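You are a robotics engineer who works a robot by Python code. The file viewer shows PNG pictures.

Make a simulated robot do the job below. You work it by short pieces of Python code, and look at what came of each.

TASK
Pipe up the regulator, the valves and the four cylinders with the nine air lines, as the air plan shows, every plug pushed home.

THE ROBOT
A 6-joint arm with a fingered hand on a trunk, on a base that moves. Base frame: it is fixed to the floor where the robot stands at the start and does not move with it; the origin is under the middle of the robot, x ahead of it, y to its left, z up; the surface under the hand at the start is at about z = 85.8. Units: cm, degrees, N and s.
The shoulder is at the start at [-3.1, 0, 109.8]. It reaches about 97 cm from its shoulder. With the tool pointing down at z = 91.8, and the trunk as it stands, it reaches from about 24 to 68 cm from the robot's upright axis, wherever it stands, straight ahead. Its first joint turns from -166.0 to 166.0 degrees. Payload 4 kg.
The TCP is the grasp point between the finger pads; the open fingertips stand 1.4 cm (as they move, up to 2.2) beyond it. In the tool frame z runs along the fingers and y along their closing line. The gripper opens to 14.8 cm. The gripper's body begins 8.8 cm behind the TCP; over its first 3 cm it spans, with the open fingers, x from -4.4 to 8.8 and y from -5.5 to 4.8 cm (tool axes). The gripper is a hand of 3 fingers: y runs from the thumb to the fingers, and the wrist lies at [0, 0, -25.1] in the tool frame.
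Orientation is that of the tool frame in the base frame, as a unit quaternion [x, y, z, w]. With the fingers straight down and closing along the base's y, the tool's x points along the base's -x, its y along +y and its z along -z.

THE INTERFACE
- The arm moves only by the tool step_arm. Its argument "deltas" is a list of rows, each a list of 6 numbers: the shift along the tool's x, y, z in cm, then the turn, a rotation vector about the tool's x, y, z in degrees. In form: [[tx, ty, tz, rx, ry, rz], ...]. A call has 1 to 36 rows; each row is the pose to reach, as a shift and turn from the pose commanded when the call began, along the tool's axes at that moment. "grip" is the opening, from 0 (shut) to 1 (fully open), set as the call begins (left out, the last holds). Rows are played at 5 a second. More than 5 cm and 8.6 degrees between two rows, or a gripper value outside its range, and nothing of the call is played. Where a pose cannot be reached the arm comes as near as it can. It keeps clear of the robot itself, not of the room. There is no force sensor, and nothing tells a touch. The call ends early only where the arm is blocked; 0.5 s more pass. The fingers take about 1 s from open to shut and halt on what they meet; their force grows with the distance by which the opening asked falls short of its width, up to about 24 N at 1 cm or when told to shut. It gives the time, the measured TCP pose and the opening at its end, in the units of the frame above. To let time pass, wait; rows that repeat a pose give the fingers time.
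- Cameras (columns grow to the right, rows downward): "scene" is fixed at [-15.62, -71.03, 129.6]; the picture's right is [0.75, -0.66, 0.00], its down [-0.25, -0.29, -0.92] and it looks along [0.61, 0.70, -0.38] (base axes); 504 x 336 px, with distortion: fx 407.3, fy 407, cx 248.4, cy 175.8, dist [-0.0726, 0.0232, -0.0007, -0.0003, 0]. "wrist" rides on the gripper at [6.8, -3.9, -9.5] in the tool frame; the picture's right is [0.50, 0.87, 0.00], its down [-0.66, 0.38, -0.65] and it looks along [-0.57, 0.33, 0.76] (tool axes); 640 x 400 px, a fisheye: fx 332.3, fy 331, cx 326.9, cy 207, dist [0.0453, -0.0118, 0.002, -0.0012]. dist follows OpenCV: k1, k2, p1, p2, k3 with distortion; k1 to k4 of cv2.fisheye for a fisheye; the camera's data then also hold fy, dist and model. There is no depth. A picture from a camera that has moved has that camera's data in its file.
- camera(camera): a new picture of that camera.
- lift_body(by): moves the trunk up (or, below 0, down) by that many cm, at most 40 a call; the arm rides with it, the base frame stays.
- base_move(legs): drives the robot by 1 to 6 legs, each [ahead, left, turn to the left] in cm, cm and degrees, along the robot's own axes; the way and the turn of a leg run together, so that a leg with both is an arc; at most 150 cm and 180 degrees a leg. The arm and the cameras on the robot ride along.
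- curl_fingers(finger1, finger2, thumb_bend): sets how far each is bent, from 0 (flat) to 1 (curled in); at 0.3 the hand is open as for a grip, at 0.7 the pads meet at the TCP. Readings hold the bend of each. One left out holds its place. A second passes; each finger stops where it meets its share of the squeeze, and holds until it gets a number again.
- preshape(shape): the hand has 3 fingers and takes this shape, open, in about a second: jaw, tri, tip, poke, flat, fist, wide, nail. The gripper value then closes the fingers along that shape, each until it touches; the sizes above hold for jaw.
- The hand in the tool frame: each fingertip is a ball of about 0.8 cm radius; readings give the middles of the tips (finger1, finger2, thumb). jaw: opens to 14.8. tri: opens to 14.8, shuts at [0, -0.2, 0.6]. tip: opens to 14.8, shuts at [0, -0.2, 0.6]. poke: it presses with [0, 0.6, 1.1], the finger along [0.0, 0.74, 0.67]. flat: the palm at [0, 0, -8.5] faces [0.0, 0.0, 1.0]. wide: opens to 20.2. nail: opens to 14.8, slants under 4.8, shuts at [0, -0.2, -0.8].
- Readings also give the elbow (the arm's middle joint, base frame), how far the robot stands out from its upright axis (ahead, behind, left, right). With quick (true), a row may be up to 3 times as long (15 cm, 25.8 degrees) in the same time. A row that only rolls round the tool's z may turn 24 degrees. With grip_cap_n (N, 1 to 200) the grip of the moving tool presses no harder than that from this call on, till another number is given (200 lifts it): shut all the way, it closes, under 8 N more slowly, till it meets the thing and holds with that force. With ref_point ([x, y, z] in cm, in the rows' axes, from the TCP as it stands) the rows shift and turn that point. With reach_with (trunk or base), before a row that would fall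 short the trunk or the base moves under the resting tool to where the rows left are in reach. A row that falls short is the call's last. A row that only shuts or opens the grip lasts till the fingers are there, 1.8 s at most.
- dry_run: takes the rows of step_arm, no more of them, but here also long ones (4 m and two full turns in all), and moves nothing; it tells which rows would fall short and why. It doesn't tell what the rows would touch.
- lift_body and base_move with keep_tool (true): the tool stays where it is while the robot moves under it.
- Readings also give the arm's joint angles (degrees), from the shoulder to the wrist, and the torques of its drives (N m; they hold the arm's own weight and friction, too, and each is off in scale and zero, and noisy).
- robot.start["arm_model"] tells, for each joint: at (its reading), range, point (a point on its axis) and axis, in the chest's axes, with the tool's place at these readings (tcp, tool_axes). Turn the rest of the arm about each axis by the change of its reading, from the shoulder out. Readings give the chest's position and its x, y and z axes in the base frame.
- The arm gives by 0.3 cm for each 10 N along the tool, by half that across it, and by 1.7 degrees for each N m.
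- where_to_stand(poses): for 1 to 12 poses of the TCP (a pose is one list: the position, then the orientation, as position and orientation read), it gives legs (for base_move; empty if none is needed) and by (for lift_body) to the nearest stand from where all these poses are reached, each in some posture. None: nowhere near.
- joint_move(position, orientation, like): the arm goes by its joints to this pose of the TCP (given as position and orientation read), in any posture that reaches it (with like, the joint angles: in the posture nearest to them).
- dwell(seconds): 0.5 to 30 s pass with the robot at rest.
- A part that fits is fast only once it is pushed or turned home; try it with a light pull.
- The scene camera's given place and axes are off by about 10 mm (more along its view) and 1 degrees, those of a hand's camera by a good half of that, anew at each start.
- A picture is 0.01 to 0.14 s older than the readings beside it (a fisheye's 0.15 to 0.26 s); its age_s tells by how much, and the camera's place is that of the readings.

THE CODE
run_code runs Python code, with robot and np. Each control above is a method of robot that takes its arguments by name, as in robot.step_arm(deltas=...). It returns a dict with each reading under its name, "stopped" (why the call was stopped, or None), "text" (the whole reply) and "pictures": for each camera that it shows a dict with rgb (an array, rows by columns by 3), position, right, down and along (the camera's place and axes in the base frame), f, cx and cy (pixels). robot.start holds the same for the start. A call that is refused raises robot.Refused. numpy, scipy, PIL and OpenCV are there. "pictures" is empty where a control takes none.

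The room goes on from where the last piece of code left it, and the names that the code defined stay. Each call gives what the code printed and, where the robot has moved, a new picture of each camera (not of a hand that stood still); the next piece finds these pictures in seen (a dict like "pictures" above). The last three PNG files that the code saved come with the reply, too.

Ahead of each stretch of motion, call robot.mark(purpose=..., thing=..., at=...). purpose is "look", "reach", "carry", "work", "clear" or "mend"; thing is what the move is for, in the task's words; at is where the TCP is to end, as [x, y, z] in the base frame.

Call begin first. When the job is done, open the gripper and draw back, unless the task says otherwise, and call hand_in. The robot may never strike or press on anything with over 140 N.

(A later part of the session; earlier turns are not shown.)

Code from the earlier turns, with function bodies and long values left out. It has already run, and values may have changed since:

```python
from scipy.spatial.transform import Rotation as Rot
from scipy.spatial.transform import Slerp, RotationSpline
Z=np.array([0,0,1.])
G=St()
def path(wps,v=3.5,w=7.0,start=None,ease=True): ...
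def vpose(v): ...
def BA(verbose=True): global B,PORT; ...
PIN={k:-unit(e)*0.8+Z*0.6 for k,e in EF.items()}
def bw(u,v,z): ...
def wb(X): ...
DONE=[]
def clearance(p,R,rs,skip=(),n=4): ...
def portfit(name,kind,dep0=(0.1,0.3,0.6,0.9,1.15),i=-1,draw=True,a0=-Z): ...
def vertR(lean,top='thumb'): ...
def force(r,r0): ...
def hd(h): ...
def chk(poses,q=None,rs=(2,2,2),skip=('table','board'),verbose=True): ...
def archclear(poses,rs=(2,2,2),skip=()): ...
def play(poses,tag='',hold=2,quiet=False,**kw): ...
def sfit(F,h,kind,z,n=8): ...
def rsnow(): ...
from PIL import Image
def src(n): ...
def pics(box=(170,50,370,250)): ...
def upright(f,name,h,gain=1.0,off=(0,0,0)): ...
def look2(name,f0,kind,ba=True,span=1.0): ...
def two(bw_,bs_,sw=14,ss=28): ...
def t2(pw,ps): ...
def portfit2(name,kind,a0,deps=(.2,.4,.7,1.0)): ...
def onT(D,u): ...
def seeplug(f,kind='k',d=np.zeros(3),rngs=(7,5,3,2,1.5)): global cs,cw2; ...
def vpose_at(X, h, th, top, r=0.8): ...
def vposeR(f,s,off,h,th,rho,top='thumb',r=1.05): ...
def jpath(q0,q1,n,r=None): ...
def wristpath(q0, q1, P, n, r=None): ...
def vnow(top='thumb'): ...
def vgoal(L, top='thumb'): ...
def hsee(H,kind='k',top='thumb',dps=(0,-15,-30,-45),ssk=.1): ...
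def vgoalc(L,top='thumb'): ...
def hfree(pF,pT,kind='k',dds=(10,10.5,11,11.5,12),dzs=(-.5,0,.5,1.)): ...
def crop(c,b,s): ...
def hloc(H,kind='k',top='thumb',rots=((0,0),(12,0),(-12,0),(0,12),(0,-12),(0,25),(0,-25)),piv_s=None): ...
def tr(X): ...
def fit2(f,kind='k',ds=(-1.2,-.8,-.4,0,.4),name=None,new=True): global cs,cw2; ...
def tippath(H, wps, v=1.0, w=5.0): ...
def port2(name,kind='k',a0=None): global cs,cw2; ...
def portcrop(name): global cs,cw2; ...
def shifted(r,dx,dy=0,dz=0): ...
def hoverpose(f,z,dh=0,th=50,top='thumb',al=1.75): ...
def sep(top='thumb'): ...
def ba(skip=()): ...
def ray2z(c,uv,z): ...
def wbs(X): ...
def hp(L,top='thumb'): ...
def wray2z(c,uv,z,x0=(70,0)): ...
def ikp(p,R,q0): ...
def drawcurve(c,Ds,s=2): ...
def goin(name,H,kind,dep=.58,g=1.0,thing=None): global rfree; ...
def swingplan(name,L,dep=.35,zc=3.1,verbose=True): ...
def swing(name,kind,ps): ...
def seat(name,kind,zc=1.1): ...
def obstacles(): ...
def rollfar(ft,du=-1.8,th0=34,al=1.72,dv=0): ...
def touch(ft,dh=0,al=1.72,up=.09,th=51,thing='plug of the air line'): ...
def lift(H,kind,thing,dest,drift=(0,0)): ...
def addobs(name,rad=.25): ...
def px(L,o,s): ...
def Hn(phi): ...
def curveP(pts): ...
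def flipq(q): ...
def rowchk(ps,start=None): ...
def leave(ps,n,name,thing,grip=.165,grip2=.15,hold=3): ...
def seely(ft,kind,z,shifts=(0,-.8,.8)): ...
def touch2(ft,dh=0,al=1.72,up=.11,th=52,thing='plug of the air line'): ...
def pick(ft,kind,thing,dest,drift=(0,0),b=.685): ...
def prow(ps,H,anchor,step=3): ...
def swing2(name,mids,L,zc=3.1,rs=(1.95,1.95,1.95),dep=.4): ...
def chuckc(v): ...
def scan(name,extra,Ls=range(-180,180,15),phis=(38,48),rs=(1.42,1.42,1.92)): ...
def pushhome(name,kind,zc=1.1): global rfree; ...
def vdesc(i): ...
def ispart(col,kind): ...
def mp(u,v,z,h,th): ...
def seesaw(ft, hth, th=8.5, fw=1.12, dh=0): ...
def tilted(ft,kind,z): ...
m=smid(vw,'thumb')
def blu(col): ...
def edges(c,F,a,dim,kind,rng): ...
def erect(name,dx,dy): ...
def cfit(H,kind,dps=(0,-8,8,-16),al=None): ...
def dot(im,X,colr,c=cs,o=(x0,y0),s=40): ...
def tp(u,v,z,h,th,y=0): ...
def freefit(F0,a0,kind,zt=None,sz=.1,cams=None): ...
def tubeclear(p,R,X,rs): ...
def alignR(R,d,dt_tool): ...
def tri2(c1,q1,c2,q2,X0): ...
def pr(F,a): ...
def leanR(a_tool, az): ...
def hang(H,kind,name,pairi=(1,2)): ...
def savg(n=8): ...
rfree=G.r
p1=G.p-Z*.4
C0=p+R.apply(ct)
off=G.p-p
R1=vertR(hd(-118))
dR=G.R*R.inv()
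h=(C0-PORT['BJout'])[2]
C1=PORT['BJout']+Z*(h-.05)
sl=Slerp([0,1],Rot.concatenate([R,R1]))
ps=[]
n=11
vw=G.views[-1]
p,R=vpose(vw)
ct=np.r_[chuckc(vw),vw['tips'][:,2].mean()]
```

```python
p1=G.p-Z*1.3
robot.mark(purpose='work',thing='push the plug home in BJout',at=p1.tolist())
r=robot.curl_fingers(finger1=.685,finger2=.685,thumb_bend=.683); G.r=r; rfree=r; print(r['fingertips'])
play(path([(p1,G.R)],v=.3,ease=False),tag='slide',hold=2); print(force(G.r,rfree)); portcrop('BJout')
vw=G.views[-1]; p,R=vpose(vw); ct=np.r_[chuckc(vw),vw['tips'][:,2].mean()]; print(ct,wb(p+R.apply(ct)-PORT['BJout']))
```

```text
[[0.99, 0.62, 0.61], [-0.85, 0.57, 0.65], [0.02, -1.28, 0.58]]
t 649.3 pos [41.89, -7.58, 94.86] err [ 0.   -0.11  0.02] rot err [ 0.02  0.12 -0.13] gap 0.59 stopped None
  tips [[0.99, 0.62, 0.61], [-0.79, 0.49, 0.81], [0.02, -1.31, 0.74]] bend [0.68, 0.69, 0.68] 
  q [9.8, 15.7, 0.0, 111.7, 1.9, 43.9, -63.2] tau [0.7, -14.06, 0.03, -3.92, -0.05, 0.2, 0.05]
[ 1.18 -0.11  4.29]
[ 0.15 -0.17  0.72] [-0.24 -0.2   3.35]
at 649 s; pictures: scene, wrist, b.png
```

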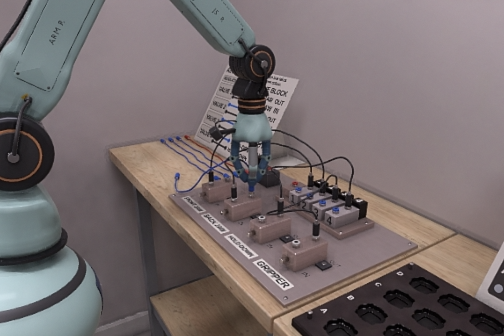

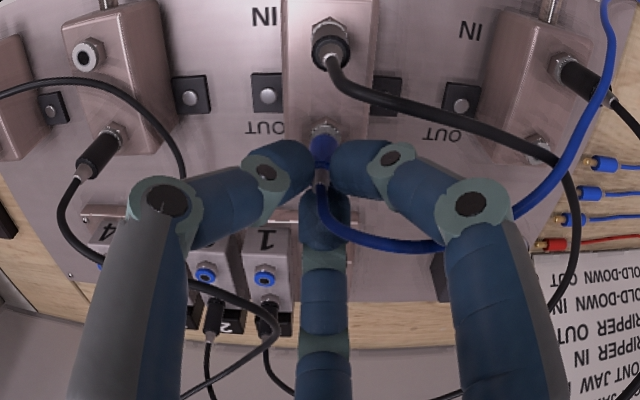

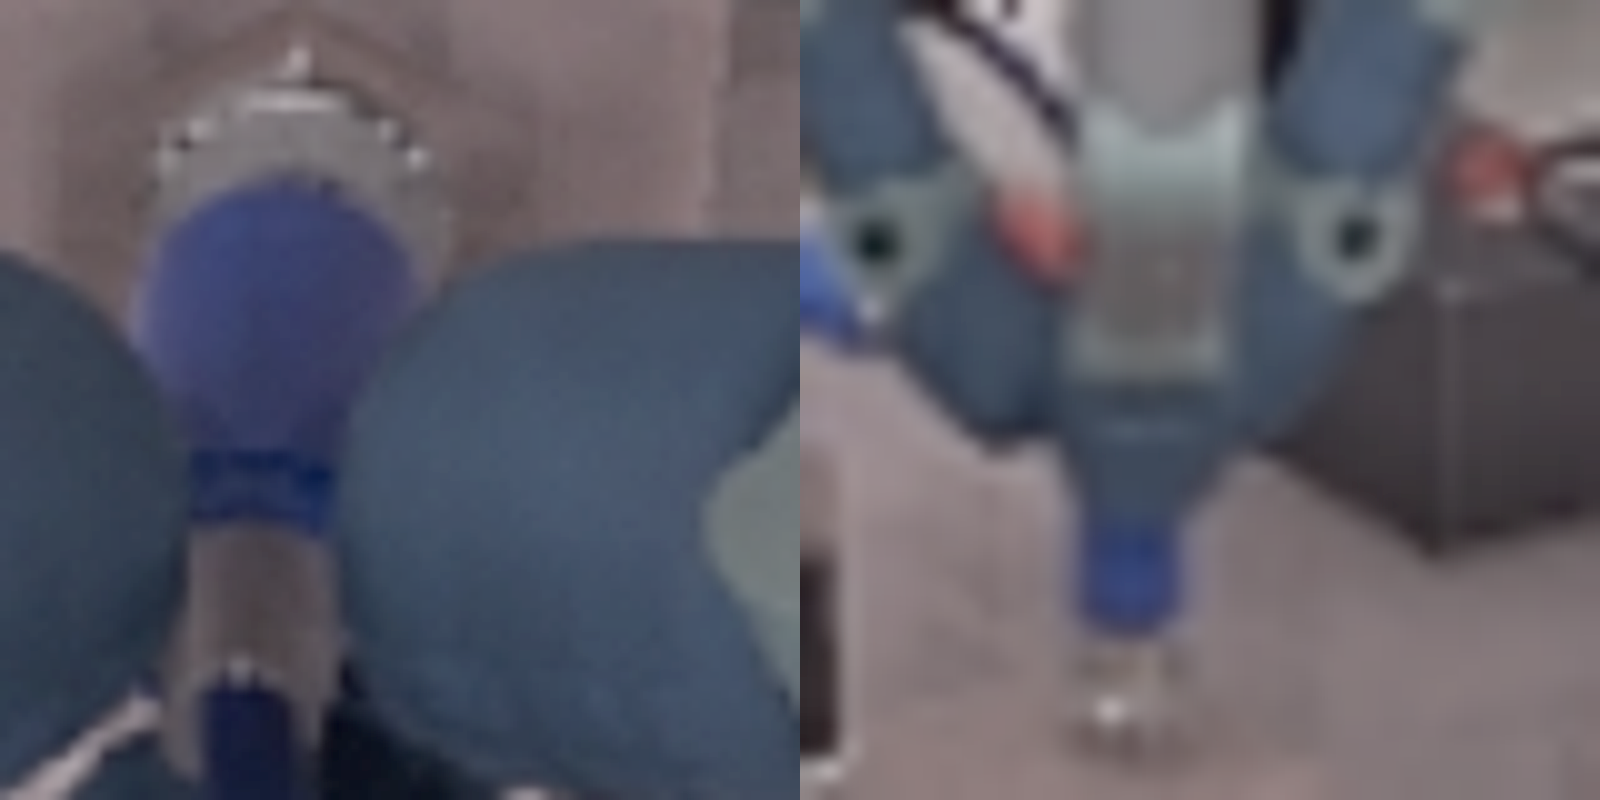

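```python
vw=G.views[-1]; p,R=vpose(vw); d=PORT['BJout']+Z*2.85-p
p1=G.p+d
robot.mark(purpose='reach',thing='plug standing in BJout',at=p1.tolist())
play([(G.p+Z*.05,G.R)]*2+path([(p1,G.R)],v=.45,ease=False),tag='down',hold=1,grip=.15); portcrop('BJout'); f=portfit('BJout','b',dep0=(.4,.6,.8)); print(rsnow())
```

```text
t 650.8 pos [42.03, -7.41, 93.64] err [ 0.1  -0.06  0.02] rot err [-0.06  0.26 -0.13] gap 2.44 stopped None
  tips [[1.7, 0.94, 0.61], [-1.76, 0.96, 0.64], [0.02, -1.98, 0.67]] bend [0.64, 0.64, 0.63] 
  q [9.7, 17.1, 0.0, 112.1, 1.9, 42.3, -63.1] tau [0.22, -16.22, -0.11, -5.21, -0.06, -0.1, 0.0]
gap 0.48 axis [ 0.03 -0.04 -1.  ] tilt 2.6 at port [0.   0.05] [45] rms 0.43 sd [0.02 0.01 0.04 0.   0.01] | tool F [0.04 0.04 2.34] [-0.04 -0.02  1.  ]
[1.94 2.   1.98]
at 651 s; pictures: scene, wrist, b.png, a.png
```

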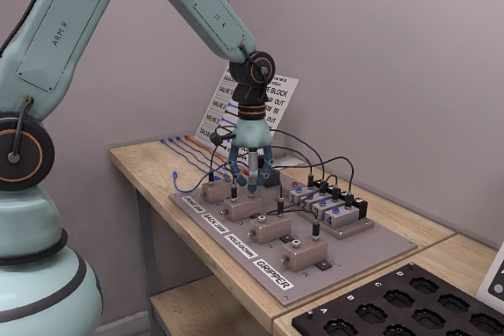

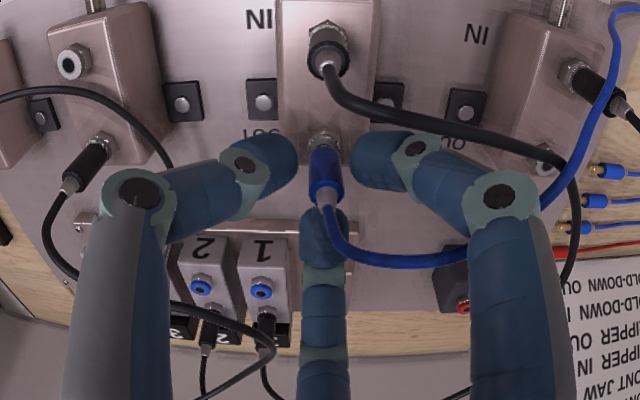

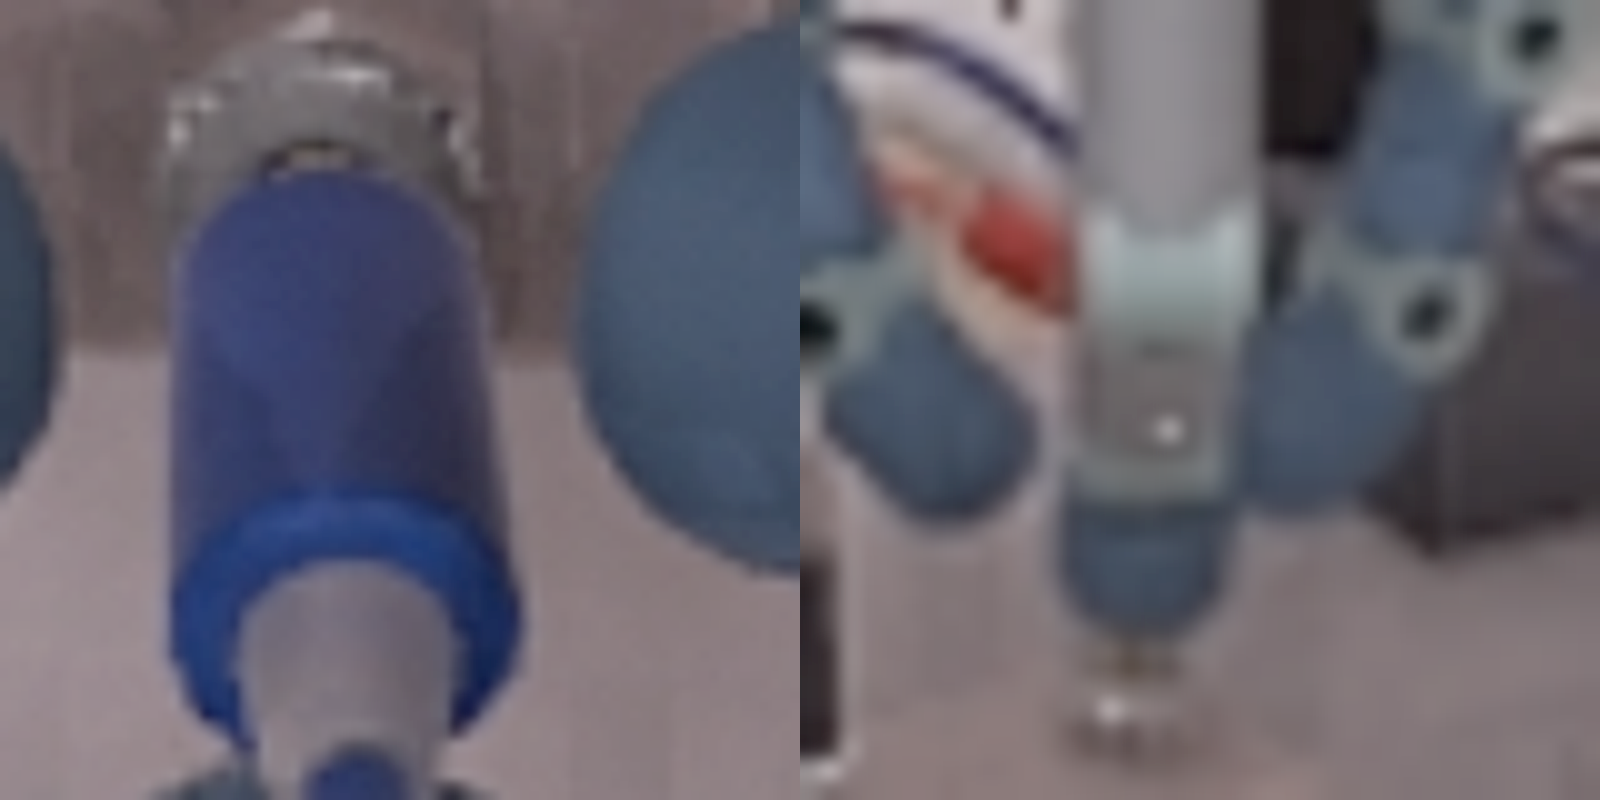

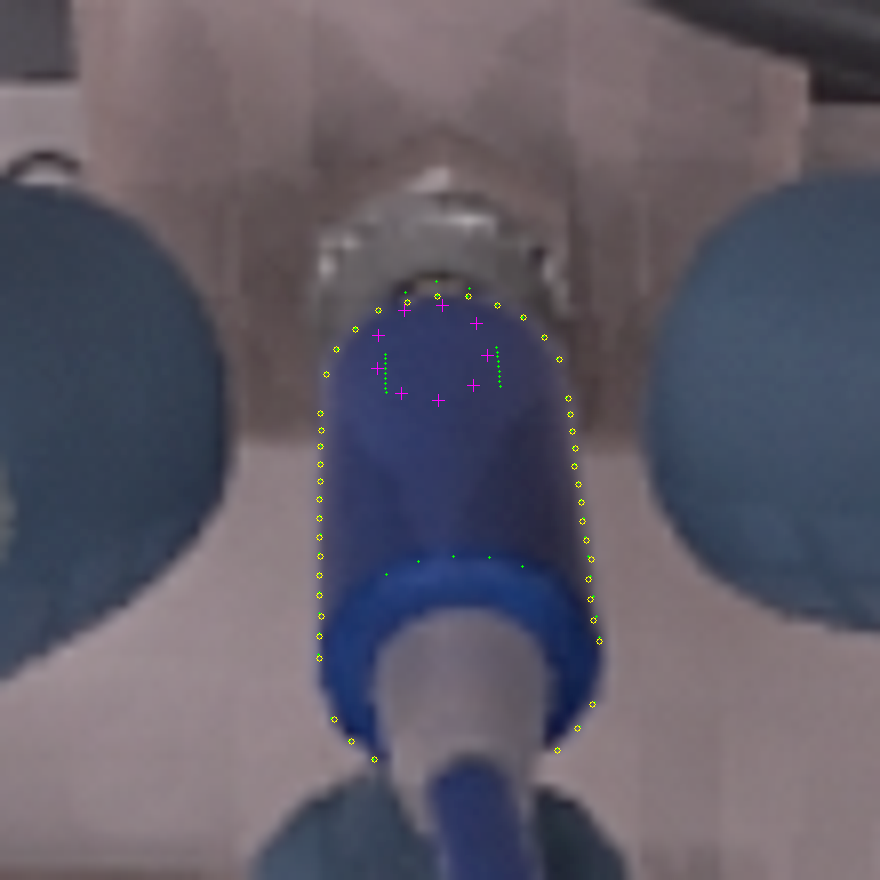

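```python
seat('BJout','b')
```

```text
t 654.3 pos [41.89, -7.52, 92.88] err [0.2  0.02 0.98] rot err [ 0.09 -0.39 -0.24] gap 0.89 stopped None
  tips [[0.97, 0.6, 0.52], [-0.86, 0.59, 0.56], [0.01, -1.0, 0.55]] bend [0.69, 0.69, 0.68] 
  q [9.9, 17.8, 0.0, 112.9, 2.3, 40.3, -63.6] tau [0.57, -3.82, -0.08, 2.37, -0.4, 0.72, 0.05]
  cmd 1.10 TCP over port 2.08 force [ 3.06  1.83 25.07]
  cmd 2.70 TCP over port 2.24 force [ 4.12  2.15 -9.94]
at 656 s; pictures: scene, wrist, a.png, b.png
```

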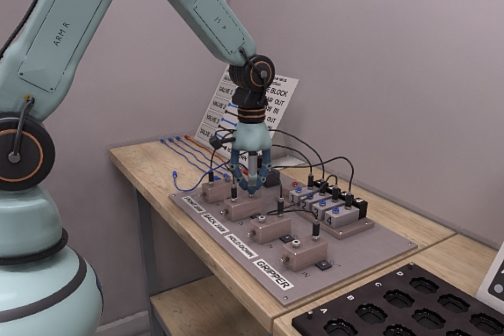

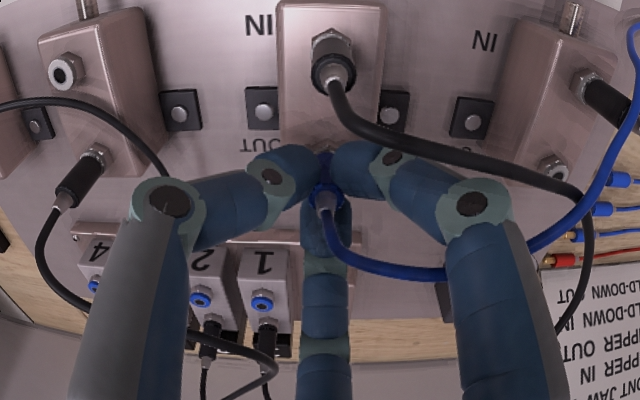

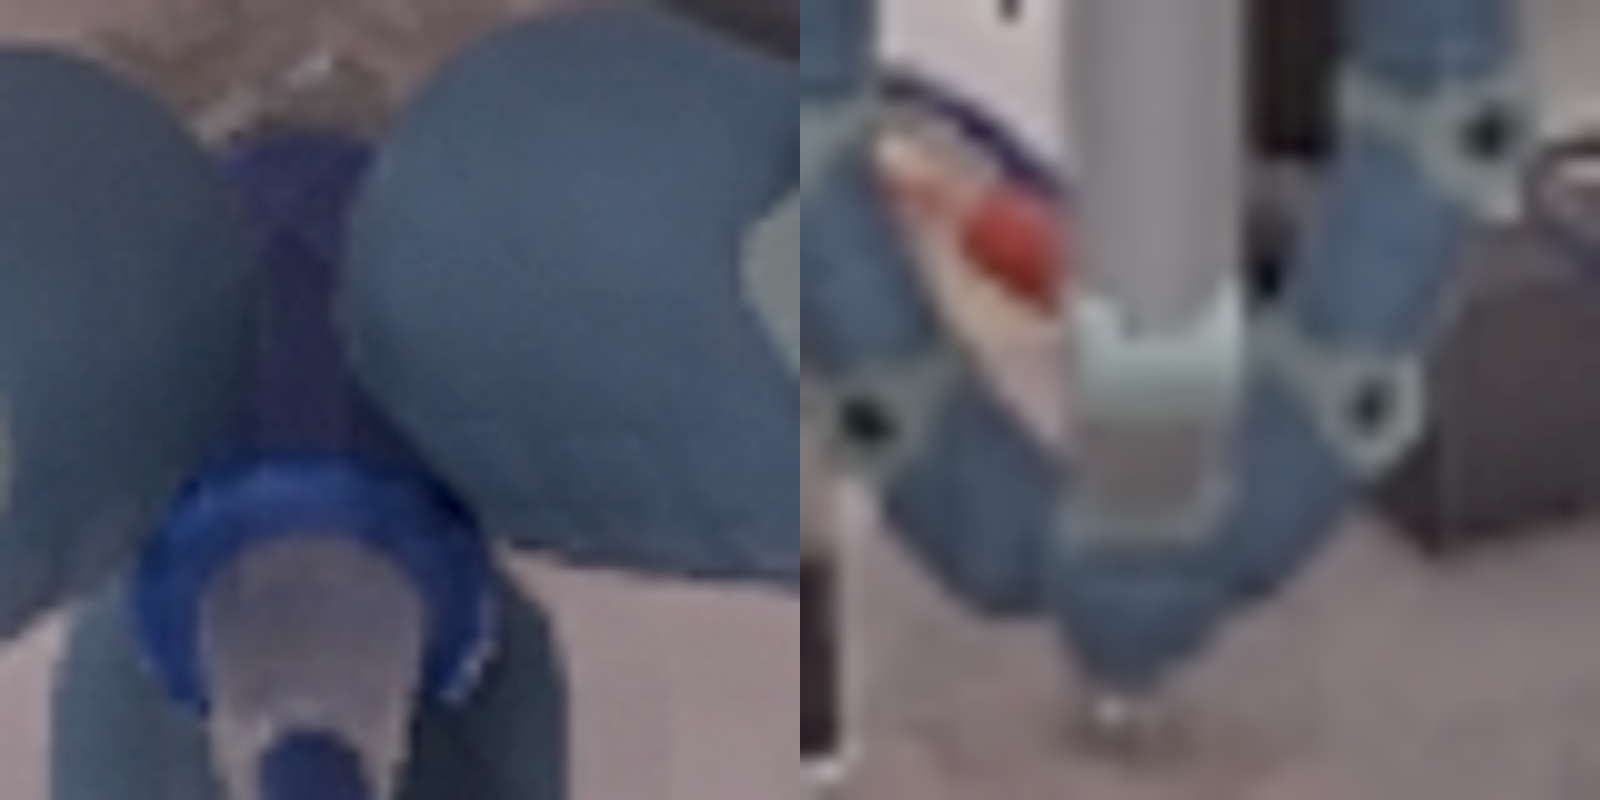

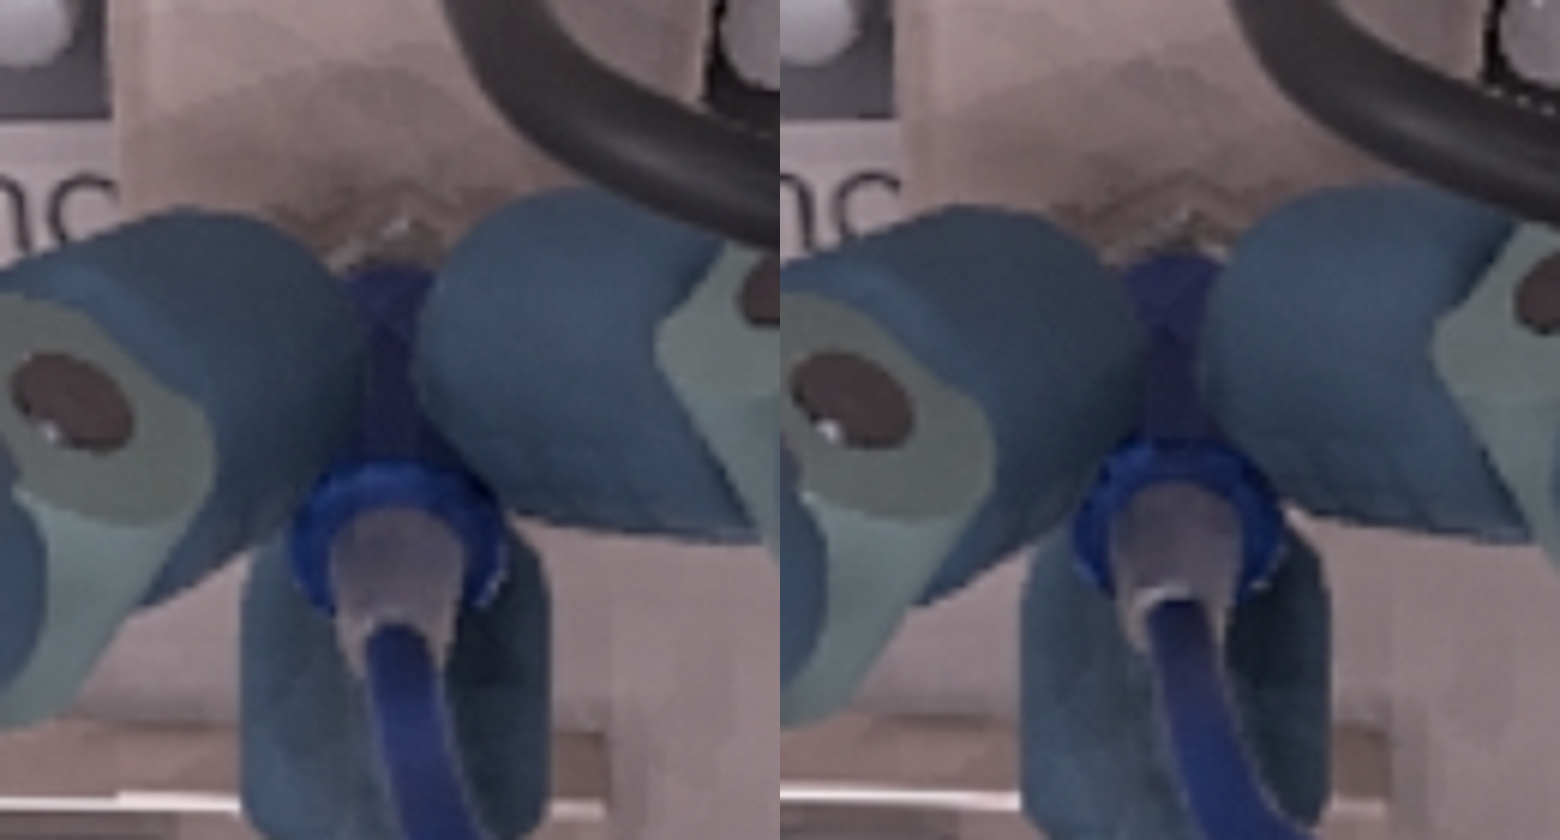

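```python
DONE.append('BJout'); D0=list(DONE)
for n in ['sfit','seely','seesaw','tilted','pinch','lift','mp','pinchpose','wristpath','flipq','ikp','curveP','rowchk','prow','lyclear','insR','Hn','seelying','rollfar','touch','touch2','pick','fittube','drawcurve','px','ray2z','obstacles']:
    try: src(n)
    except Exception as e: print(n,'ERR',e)
cs=savg(16); Image.fromarray(crop(cs,(150,120,290,230),9)).save('a.png')
```

```text
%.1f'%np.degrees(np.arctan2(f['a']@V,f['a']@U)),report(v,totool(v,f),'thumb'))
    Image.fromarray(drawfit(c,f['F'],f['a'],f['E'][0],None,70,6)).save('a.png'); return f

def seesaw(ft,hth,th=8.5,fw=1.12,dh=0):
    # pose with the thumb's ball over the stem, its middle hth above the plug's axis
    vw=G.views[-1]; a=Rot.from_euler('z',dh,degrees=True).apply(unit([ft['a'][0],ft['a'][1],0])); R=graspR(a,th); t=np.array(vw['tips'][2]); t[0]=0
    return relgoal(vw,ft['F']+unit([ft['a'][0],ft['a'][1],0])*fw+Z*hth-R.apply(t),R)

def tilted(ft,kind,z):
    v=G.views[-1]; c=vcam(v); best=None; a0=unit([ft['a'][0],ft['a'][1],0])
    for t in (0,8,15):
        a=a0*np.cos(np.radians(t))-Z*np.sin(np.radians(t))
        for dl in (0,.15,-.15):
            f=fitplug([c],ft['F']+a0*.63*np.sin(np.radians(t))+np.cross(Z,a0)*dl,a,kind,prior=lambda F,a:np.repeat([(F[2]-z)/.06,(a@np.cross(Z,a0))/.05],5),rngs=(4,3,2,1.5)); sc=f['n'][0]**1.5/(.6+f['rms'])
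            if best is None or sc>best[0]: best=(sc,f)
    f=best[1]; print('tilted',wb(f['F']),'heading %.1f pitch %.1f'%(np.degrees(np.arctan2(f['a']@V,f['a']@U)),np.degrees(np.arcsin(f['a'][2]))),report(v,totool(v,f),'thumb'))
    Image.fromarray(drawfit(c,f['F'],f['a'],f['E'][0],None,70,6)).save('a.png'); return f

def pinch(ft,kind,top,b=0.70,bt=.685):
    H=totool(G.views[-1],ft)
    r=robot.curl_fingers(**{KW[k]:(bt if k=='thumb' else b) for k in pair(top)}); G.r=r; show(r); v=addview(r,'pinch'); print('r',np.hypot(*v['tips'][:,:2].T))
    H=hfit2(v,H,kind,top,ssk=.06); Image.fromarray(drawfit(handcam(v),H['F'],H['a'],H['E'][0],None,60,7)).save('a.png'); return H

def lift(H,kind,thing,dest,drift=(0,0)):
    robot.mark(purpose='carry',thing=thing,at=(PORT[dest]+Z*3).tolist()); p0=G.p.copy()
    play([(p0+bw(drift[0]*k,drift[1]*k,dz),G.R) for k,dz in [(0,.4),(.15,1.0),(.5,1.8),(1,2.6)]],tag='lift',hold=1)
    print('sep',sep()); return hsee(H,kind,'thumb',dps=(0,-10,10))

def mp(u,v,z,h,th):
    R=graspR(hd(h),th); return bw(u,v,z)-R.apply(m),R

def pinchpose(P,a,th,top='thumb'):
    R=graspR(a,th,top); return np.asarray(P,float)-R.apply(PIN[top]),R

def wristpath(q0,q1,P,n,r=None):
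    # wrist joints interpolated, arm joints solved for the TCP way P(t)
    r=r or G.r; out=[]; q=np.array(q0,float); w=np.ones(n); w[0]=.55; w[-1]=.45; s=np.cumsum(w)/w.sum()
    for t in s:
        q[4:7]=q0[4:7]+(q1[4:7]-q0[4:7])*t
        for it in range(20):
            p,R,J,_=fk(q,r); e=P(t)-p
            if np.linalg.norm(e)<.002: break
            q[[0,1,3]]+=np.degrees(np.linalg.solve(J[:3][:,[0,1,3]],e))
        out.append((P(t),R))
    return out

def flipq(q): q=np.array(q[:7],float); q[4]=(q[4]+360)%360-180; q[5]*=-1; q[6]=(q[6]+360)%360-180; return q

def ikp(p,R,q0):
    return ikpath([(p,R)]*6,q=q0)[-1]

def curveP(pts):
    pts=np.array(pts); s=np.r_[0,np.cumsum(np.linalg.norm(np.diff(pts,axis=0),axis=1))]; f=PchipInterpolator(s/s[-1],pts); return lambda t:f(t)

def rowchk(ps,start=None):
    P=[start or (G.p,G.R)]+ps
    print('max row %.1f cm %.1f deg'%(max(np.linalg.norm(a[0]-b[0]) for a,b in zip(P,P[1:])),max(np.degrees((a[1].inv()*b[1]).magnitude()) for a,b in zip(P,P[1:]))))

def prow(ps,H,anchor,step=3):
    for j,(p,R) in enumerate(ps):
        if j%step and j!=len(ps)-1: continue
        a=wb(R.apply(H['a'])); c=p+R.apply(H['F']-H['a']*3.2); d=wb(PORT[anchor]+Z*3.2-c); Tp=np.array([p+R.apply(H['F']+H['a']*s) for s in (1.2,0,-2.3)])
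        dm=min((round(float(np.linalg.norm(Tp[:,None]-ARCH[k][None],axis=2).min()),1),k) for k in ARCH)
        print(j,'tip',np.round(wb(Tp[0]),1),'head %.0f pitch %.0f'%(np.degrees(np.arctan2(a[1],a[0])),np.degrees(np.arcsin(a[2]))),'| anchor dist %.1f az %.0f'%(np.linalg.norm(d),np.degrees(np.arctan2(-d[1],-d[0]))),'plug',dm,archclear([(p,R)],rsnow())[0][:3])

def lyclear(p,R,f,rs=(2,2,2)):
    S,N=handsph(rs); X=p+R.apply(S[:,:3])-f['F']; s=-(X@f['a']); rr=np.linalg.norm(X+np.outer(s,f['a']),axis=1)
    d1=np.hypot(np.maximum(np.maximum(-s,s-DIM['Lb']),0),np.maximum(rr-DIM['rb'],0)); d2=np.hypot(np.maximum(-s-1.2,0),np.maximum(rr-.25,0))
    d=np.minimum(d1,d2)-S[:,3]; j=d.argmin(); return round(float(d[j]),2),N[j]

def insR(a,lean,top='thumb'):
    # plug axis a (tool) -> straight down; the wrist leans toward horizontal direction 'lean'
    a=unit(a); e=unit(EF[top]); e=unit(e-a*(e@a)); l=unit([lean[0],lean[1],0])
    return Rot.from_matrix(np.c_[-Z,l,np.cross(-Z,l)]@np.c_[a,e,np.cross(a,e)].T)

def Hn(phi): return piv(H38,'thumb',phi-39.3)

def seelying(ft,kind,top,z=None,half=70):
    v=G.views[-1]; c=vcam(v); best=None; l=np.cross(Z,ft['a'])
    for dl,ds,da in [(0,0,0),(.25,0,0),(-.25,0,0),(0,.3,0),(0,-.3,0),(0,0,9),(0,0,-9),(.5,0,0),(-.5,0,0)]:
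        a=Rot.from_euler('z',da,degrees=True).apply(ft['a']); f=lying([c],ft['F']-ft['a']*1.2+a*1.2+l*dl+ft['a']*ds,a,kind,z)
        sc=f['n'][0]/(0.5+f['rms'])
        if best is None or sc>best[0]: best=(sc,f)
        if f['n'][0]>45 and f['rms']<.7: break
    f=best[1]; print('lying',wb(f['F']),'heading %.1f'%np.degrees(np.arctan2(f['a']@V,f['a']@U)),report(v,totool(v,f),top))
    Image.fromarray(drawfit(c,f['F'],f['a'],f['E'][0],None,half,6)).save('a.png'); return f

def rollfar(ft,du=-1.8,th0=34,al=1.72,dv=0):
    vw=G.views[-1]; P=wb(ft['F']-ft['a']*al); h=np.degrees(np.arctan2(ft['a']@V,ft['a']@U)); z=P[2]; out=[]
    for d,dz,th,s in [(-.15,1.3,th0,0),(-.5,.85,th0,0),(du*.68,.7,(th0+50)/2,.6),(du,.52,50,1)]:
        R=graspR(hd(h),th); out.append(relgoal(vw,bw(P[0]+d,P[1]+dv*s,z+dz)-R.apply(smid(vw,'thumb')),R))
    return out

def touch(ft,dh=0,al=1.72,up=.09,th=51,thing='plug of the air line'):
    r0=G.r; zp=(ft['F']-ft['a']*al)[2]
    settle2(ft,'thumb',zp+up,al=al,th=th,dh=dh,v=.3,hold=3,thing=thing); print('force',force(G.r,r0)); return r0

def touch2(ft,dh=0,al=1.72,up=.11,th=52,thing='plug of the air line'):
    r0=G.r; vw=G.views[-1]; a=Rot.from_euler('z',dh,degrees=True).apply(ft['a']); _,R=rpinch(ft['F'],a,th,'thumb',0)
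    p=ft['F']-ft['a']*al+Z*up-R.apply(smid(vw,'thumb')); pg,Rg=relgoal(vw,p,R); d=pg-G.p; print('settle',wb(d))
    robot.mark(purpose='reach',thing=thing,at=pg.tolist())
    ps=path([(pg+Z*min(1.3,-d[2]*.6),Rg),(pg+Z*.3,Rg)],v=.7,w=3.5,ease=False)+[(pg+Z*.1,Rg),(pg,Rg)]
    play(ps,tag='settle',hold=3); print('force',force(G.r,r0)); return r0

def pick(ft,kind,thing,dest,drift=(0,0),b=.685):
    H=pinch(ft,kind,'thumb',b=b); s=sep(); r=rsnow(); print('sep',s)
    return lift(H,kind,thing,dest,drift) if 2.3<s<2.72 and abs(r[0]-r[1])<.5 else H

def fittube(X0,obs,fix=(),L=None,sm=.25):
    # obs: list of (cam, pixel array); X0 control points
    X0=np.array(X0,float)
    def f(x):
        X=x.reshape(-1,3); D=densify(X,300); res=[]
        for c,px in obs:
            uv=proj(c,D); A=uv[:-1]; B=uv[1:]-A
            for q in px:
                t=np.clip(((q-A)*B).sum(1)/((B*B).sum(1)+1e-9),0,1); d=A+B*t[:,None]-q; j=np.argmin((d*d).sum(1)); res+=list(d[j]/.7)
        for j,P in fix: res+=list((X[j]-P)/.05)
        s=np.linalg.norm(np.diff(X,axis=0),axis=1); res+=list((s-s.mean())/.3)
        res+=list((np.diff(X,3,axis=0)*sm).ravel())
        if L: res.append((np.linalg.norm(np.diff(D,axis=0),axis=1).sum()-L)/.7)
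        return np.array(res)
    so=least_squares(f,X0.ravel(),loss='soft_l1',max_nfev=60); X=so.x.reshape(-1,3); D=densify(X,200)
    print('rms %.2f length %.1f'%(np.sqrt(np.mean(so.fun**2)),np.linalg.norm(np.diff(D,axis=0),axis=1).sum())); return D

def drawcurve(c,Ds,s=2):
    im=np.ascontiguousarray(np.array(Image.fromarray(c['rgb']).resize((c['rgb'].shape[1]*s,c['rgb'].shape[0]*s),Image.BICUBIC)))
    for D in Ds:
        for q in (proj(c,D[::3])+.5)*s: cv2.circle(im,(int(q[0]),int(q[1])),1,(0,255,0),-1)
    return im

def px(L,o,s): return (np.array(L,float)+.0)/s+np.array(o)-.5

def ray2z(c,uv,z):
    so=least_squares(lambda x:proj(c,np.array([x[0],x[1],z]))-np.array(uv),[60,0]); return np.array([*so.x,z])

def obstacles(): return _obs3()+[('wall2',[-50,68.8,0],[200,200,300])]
at 656 s; pictures: a.png
```

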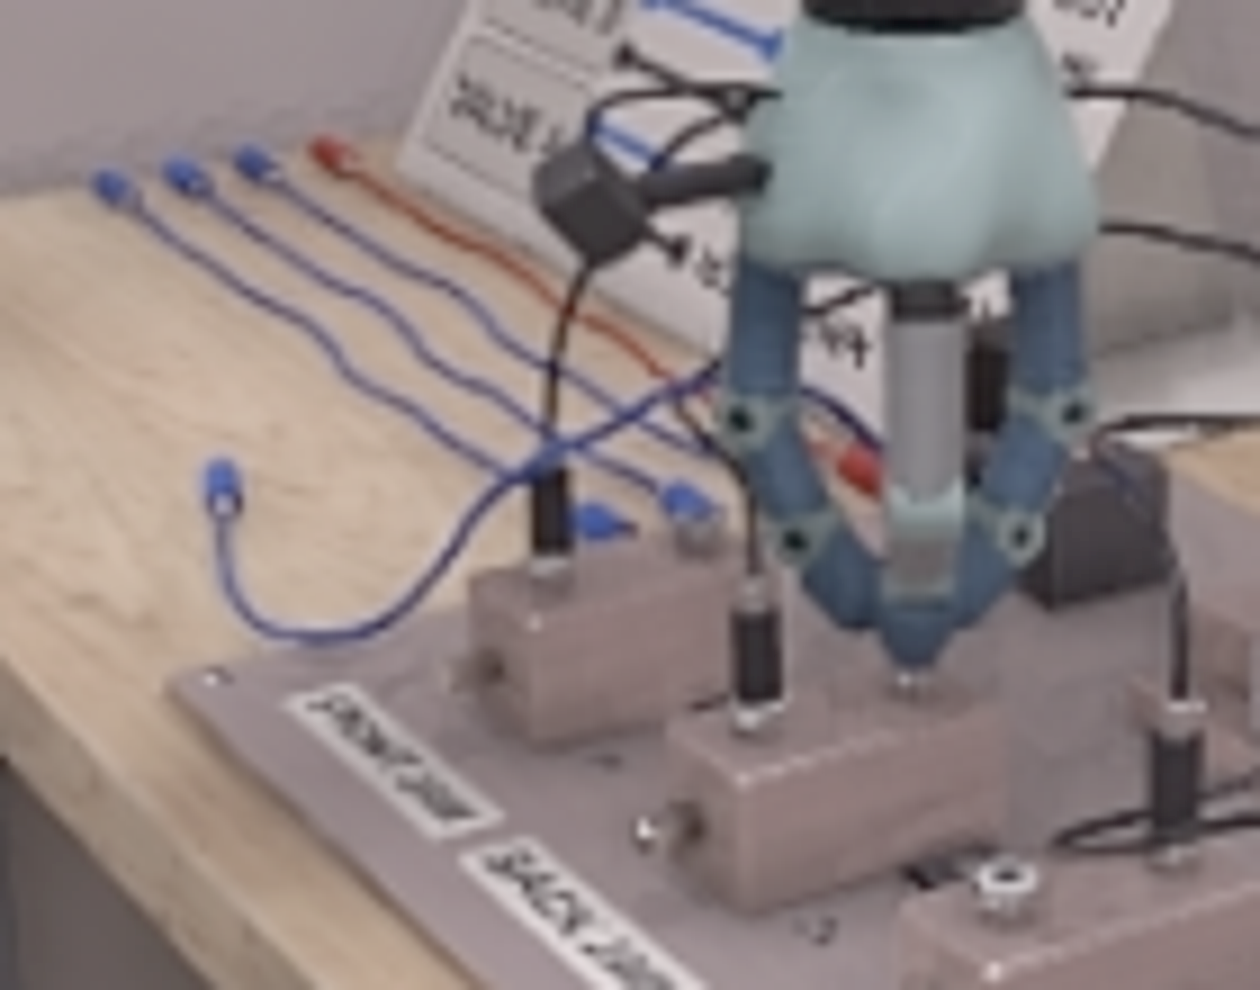

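```python
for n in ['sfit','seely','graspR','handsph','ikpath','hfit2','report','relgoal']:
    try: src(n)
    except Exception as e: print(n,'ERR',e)
print(PIN,m)
a_=ray2z(cs,px([(222,465)],(150,120),9)[0],85.65); b_=ray2z(cs,px([(222,505)],(150,120),9)[0],85.65); c_=ray2z(cs,px([(230,590)],(150,120),9)[0],85.3); print(wb(a_),wb(b_),wb(c_))
```

```text
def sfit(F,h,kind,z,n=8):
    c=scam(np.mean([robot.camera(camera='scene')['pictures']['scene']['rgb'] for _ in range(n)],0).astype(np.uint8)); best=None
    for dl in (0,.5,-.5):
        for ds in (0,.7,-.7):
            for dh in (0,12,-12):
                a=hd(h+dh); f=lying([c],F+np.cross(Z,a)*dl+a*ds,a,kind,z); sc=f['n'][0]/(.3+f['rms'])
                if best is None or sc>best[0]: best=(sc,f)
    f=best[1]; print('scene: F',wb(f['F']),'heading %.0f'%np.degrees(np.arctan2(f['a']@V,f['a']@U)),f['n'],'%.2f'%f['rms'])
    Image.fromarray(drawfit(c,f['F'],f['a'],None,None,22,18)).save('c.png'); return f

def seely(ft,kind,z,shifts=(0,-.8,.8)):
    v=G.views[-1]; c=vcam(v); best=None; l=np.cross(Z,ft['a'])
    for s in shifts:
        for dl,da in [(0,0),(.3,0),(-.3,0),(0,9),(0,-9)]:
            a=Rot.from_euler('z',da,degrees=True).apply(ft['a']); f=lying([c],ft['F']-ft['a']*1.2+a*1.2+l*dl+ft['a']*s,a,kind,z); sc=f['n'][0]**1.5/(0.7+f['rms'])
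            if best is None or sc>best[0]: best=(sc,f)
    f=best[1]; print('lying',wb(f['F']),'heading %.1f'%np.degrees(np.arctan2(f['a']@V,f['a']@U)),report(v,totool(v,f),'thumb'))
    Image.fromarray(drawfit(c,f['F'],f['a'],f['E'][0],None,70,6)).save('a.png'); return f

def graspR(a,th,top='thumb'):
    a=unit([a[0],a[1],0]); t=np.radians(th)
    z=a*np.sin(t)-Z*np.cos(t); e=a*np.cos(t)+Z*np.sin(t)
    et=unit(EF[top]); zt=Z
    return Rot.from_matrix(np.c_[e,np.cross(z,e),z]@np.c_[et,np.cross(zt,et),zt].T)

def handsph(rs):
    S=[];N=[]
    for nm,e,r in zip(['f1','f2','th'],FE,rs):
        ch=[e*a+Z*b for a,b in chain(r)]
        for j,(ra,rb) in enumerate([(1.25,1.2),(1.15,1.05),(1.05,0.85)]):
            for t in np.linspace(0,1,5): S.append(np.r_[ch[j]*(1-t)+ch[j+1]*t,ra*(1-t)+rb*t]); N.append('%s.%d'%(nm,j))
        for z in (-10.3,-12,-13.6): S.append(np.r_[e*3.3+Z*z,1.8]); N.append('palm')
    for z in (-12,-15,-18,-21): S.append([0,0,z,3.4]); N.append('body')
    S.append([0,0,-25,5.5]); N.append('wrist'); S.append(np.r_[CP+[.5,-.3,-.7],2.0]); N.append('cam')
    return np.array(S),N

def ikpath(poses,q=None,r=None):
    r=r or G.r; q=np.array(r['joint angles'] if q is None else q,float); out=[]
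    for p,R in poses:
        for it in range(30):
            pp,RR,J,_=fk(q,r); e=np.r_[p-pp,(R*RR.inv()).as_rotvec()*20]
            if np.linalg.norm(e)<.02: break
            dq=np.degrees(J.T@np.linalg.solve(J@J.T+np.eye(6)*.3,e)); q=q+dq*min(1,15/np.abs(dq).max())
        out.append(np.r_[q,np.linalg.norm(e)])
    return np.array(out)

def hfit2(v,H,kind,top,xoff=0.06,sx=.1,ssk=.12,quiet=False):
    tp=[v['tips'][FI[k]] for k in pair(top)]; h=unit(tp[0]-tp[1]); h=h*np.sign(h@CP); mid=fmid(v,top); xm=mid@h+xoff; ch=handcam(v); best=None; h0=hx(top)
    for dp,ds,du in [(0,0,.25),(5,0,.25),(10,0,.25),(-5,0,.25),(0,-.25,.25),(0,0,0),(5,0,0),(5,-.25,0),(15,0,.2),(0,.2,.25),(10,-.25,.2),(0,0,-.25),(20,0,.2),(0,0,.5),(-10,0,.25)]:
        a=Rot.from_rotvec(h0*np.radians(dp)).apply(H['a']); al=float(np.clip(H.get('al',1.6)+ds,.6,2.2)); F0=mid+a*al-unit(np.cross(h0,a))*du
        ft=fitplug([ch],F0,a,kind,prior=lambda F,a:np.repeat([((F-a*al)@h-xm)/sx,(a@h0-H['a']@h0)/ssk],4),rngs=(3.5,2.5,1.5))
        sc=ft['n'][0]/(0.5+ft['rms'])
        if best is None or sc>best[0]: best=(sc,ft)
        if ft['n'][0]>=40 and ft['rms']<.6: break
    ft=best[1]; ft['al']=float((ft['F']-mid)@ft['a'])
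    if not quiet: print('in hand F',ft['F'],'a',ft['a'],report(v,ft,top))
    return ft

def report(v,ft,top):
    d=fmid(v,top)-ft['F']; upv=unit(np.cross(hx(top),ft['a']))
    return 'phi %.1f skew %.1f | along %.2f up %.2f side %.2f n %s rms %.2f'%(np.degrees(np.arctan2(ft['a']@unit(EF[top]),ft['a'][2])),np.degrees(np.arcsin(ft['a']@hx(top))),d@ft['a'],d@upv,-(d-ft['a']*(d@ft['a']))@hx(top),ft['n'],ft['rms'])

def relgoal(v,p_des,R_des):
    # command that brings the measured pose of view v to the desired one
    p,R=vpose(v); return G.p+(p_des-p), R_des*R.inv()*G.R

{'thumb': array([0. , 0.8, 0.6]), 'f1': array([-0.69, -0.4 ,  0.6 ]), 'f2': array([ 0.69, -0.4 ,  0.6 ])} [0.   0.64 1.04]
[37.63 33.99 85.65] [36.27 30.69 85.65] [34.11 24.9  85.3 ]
at 656 s; pictures: none, as the robot has not moved
```

```python
ft=sfit(bw(37.4,33.5,85.65),68,'b',85.65)
pics()
scan('v1b',[],Ls=range(-180,180,15),phis=(40,53))
```

```text
scene: F [37.33 33.51 85.65] heading 68 [28] 0.13
== v1b with []
-180  1.25 th.2/V1  0.75 th.2/V1 | chuck  0.70 f2.1/P_v2k
-165  1.21 th.2/V1  0.59 cam/P_BJin | chuck  0.57 f2.1/P_v2k
-150  1.15 th.2/V1  0.65 th.2/V1 | chuck  0.22 f2.1/P_v1k
-135  1.12 th.2/V1  0.55 th.2/V2 | chuck -0.45 f2.1/P_v1k
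-120  0.58 th.2/c_v2b  0.20 th.1/V2 | chuck -0.85 f2.1/P_v1k
-105  0.03 th.2/c_v2b -0.61 th.2/c_v2b | chuck -0.69 f2.1/P_v1k
 -90 -0.06 th.1/c_v2b -0.95 th.1/c_v2b | chuck -0.12 f2.1/P_v1k
 -75 -0.08 th.0/P_v3k -0.57 th.2/c_v2b | chuck  0.59 f2.1/P_v1k
 -60 -0.76 th.1/P_v2k -0.82 th.1/P_v2k | chuck  0.61 th.1/P_v2k
 -45 -1.12 th.1/P_v2k -1.19 th.1/P_v2k | chuck  0.41 th.1/P_v2k
 -30  0.09 th.2/P_v1k -0.61 wrist/wall | chuck  0.12 th.2/P_v1k
 -15 -0.67 th.2/P_v1k -2.79 wrist/wall | chuck -0.59 th.1/P_v1k
   0 -1.36 th.2/P_v1k -3.59 wrist/wall | chuck -1.03 th.1/P_v1k
  15 -0.54 th.2/P_v1k -2.94 wrist/wall | chuck -0.67 th.1/P_v1k
  30  0.21 th.2/P_v1k -0.89 wrist/wall | chuck -0.00 th.2/P_v1k
  45  0.62 th.1/c_vb -0.03 th.1/c_vb | chuck  0.72 th.2/P_v1k
  60  0.22 f1.1/P_v1k -0.32 th.1/c_vb | chuck  0.68 f1.1/P_v2k
  75  0.12 f1.1/P_v1k -0.06 f1.1/P_v1k | chuck  0.53 f1.2/P_v1k
  90  0.20 f1.1/P_v1k  0.18 f1.1/P_v1k | chuck -0.18 f1.1/P_v1k
 105  0.60 f1.2/P_v1k  0.70 f1.2/P_v1k | chuck -0.74 f1.1/P_v1k
 120  1.13 f1.2/P_v1k  0.68 th.2/V1 | chuck -0.87 f1.1/P_v1k
 135  1.11 th.2/V1  0.59 th.2/V1 | chuck -0.44 f1.1/P_v1k
 150  1.16 th.2/V1  0.67 th.2/V1 | chuck  0.27 f1.1/P_v1k
 165  1.22 th.2/V1  0.29 th.0/P_BJout | chuck  0.95 f1.2/P_v1k
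at 656 s; pictures: c.png, w.png, s.png
```

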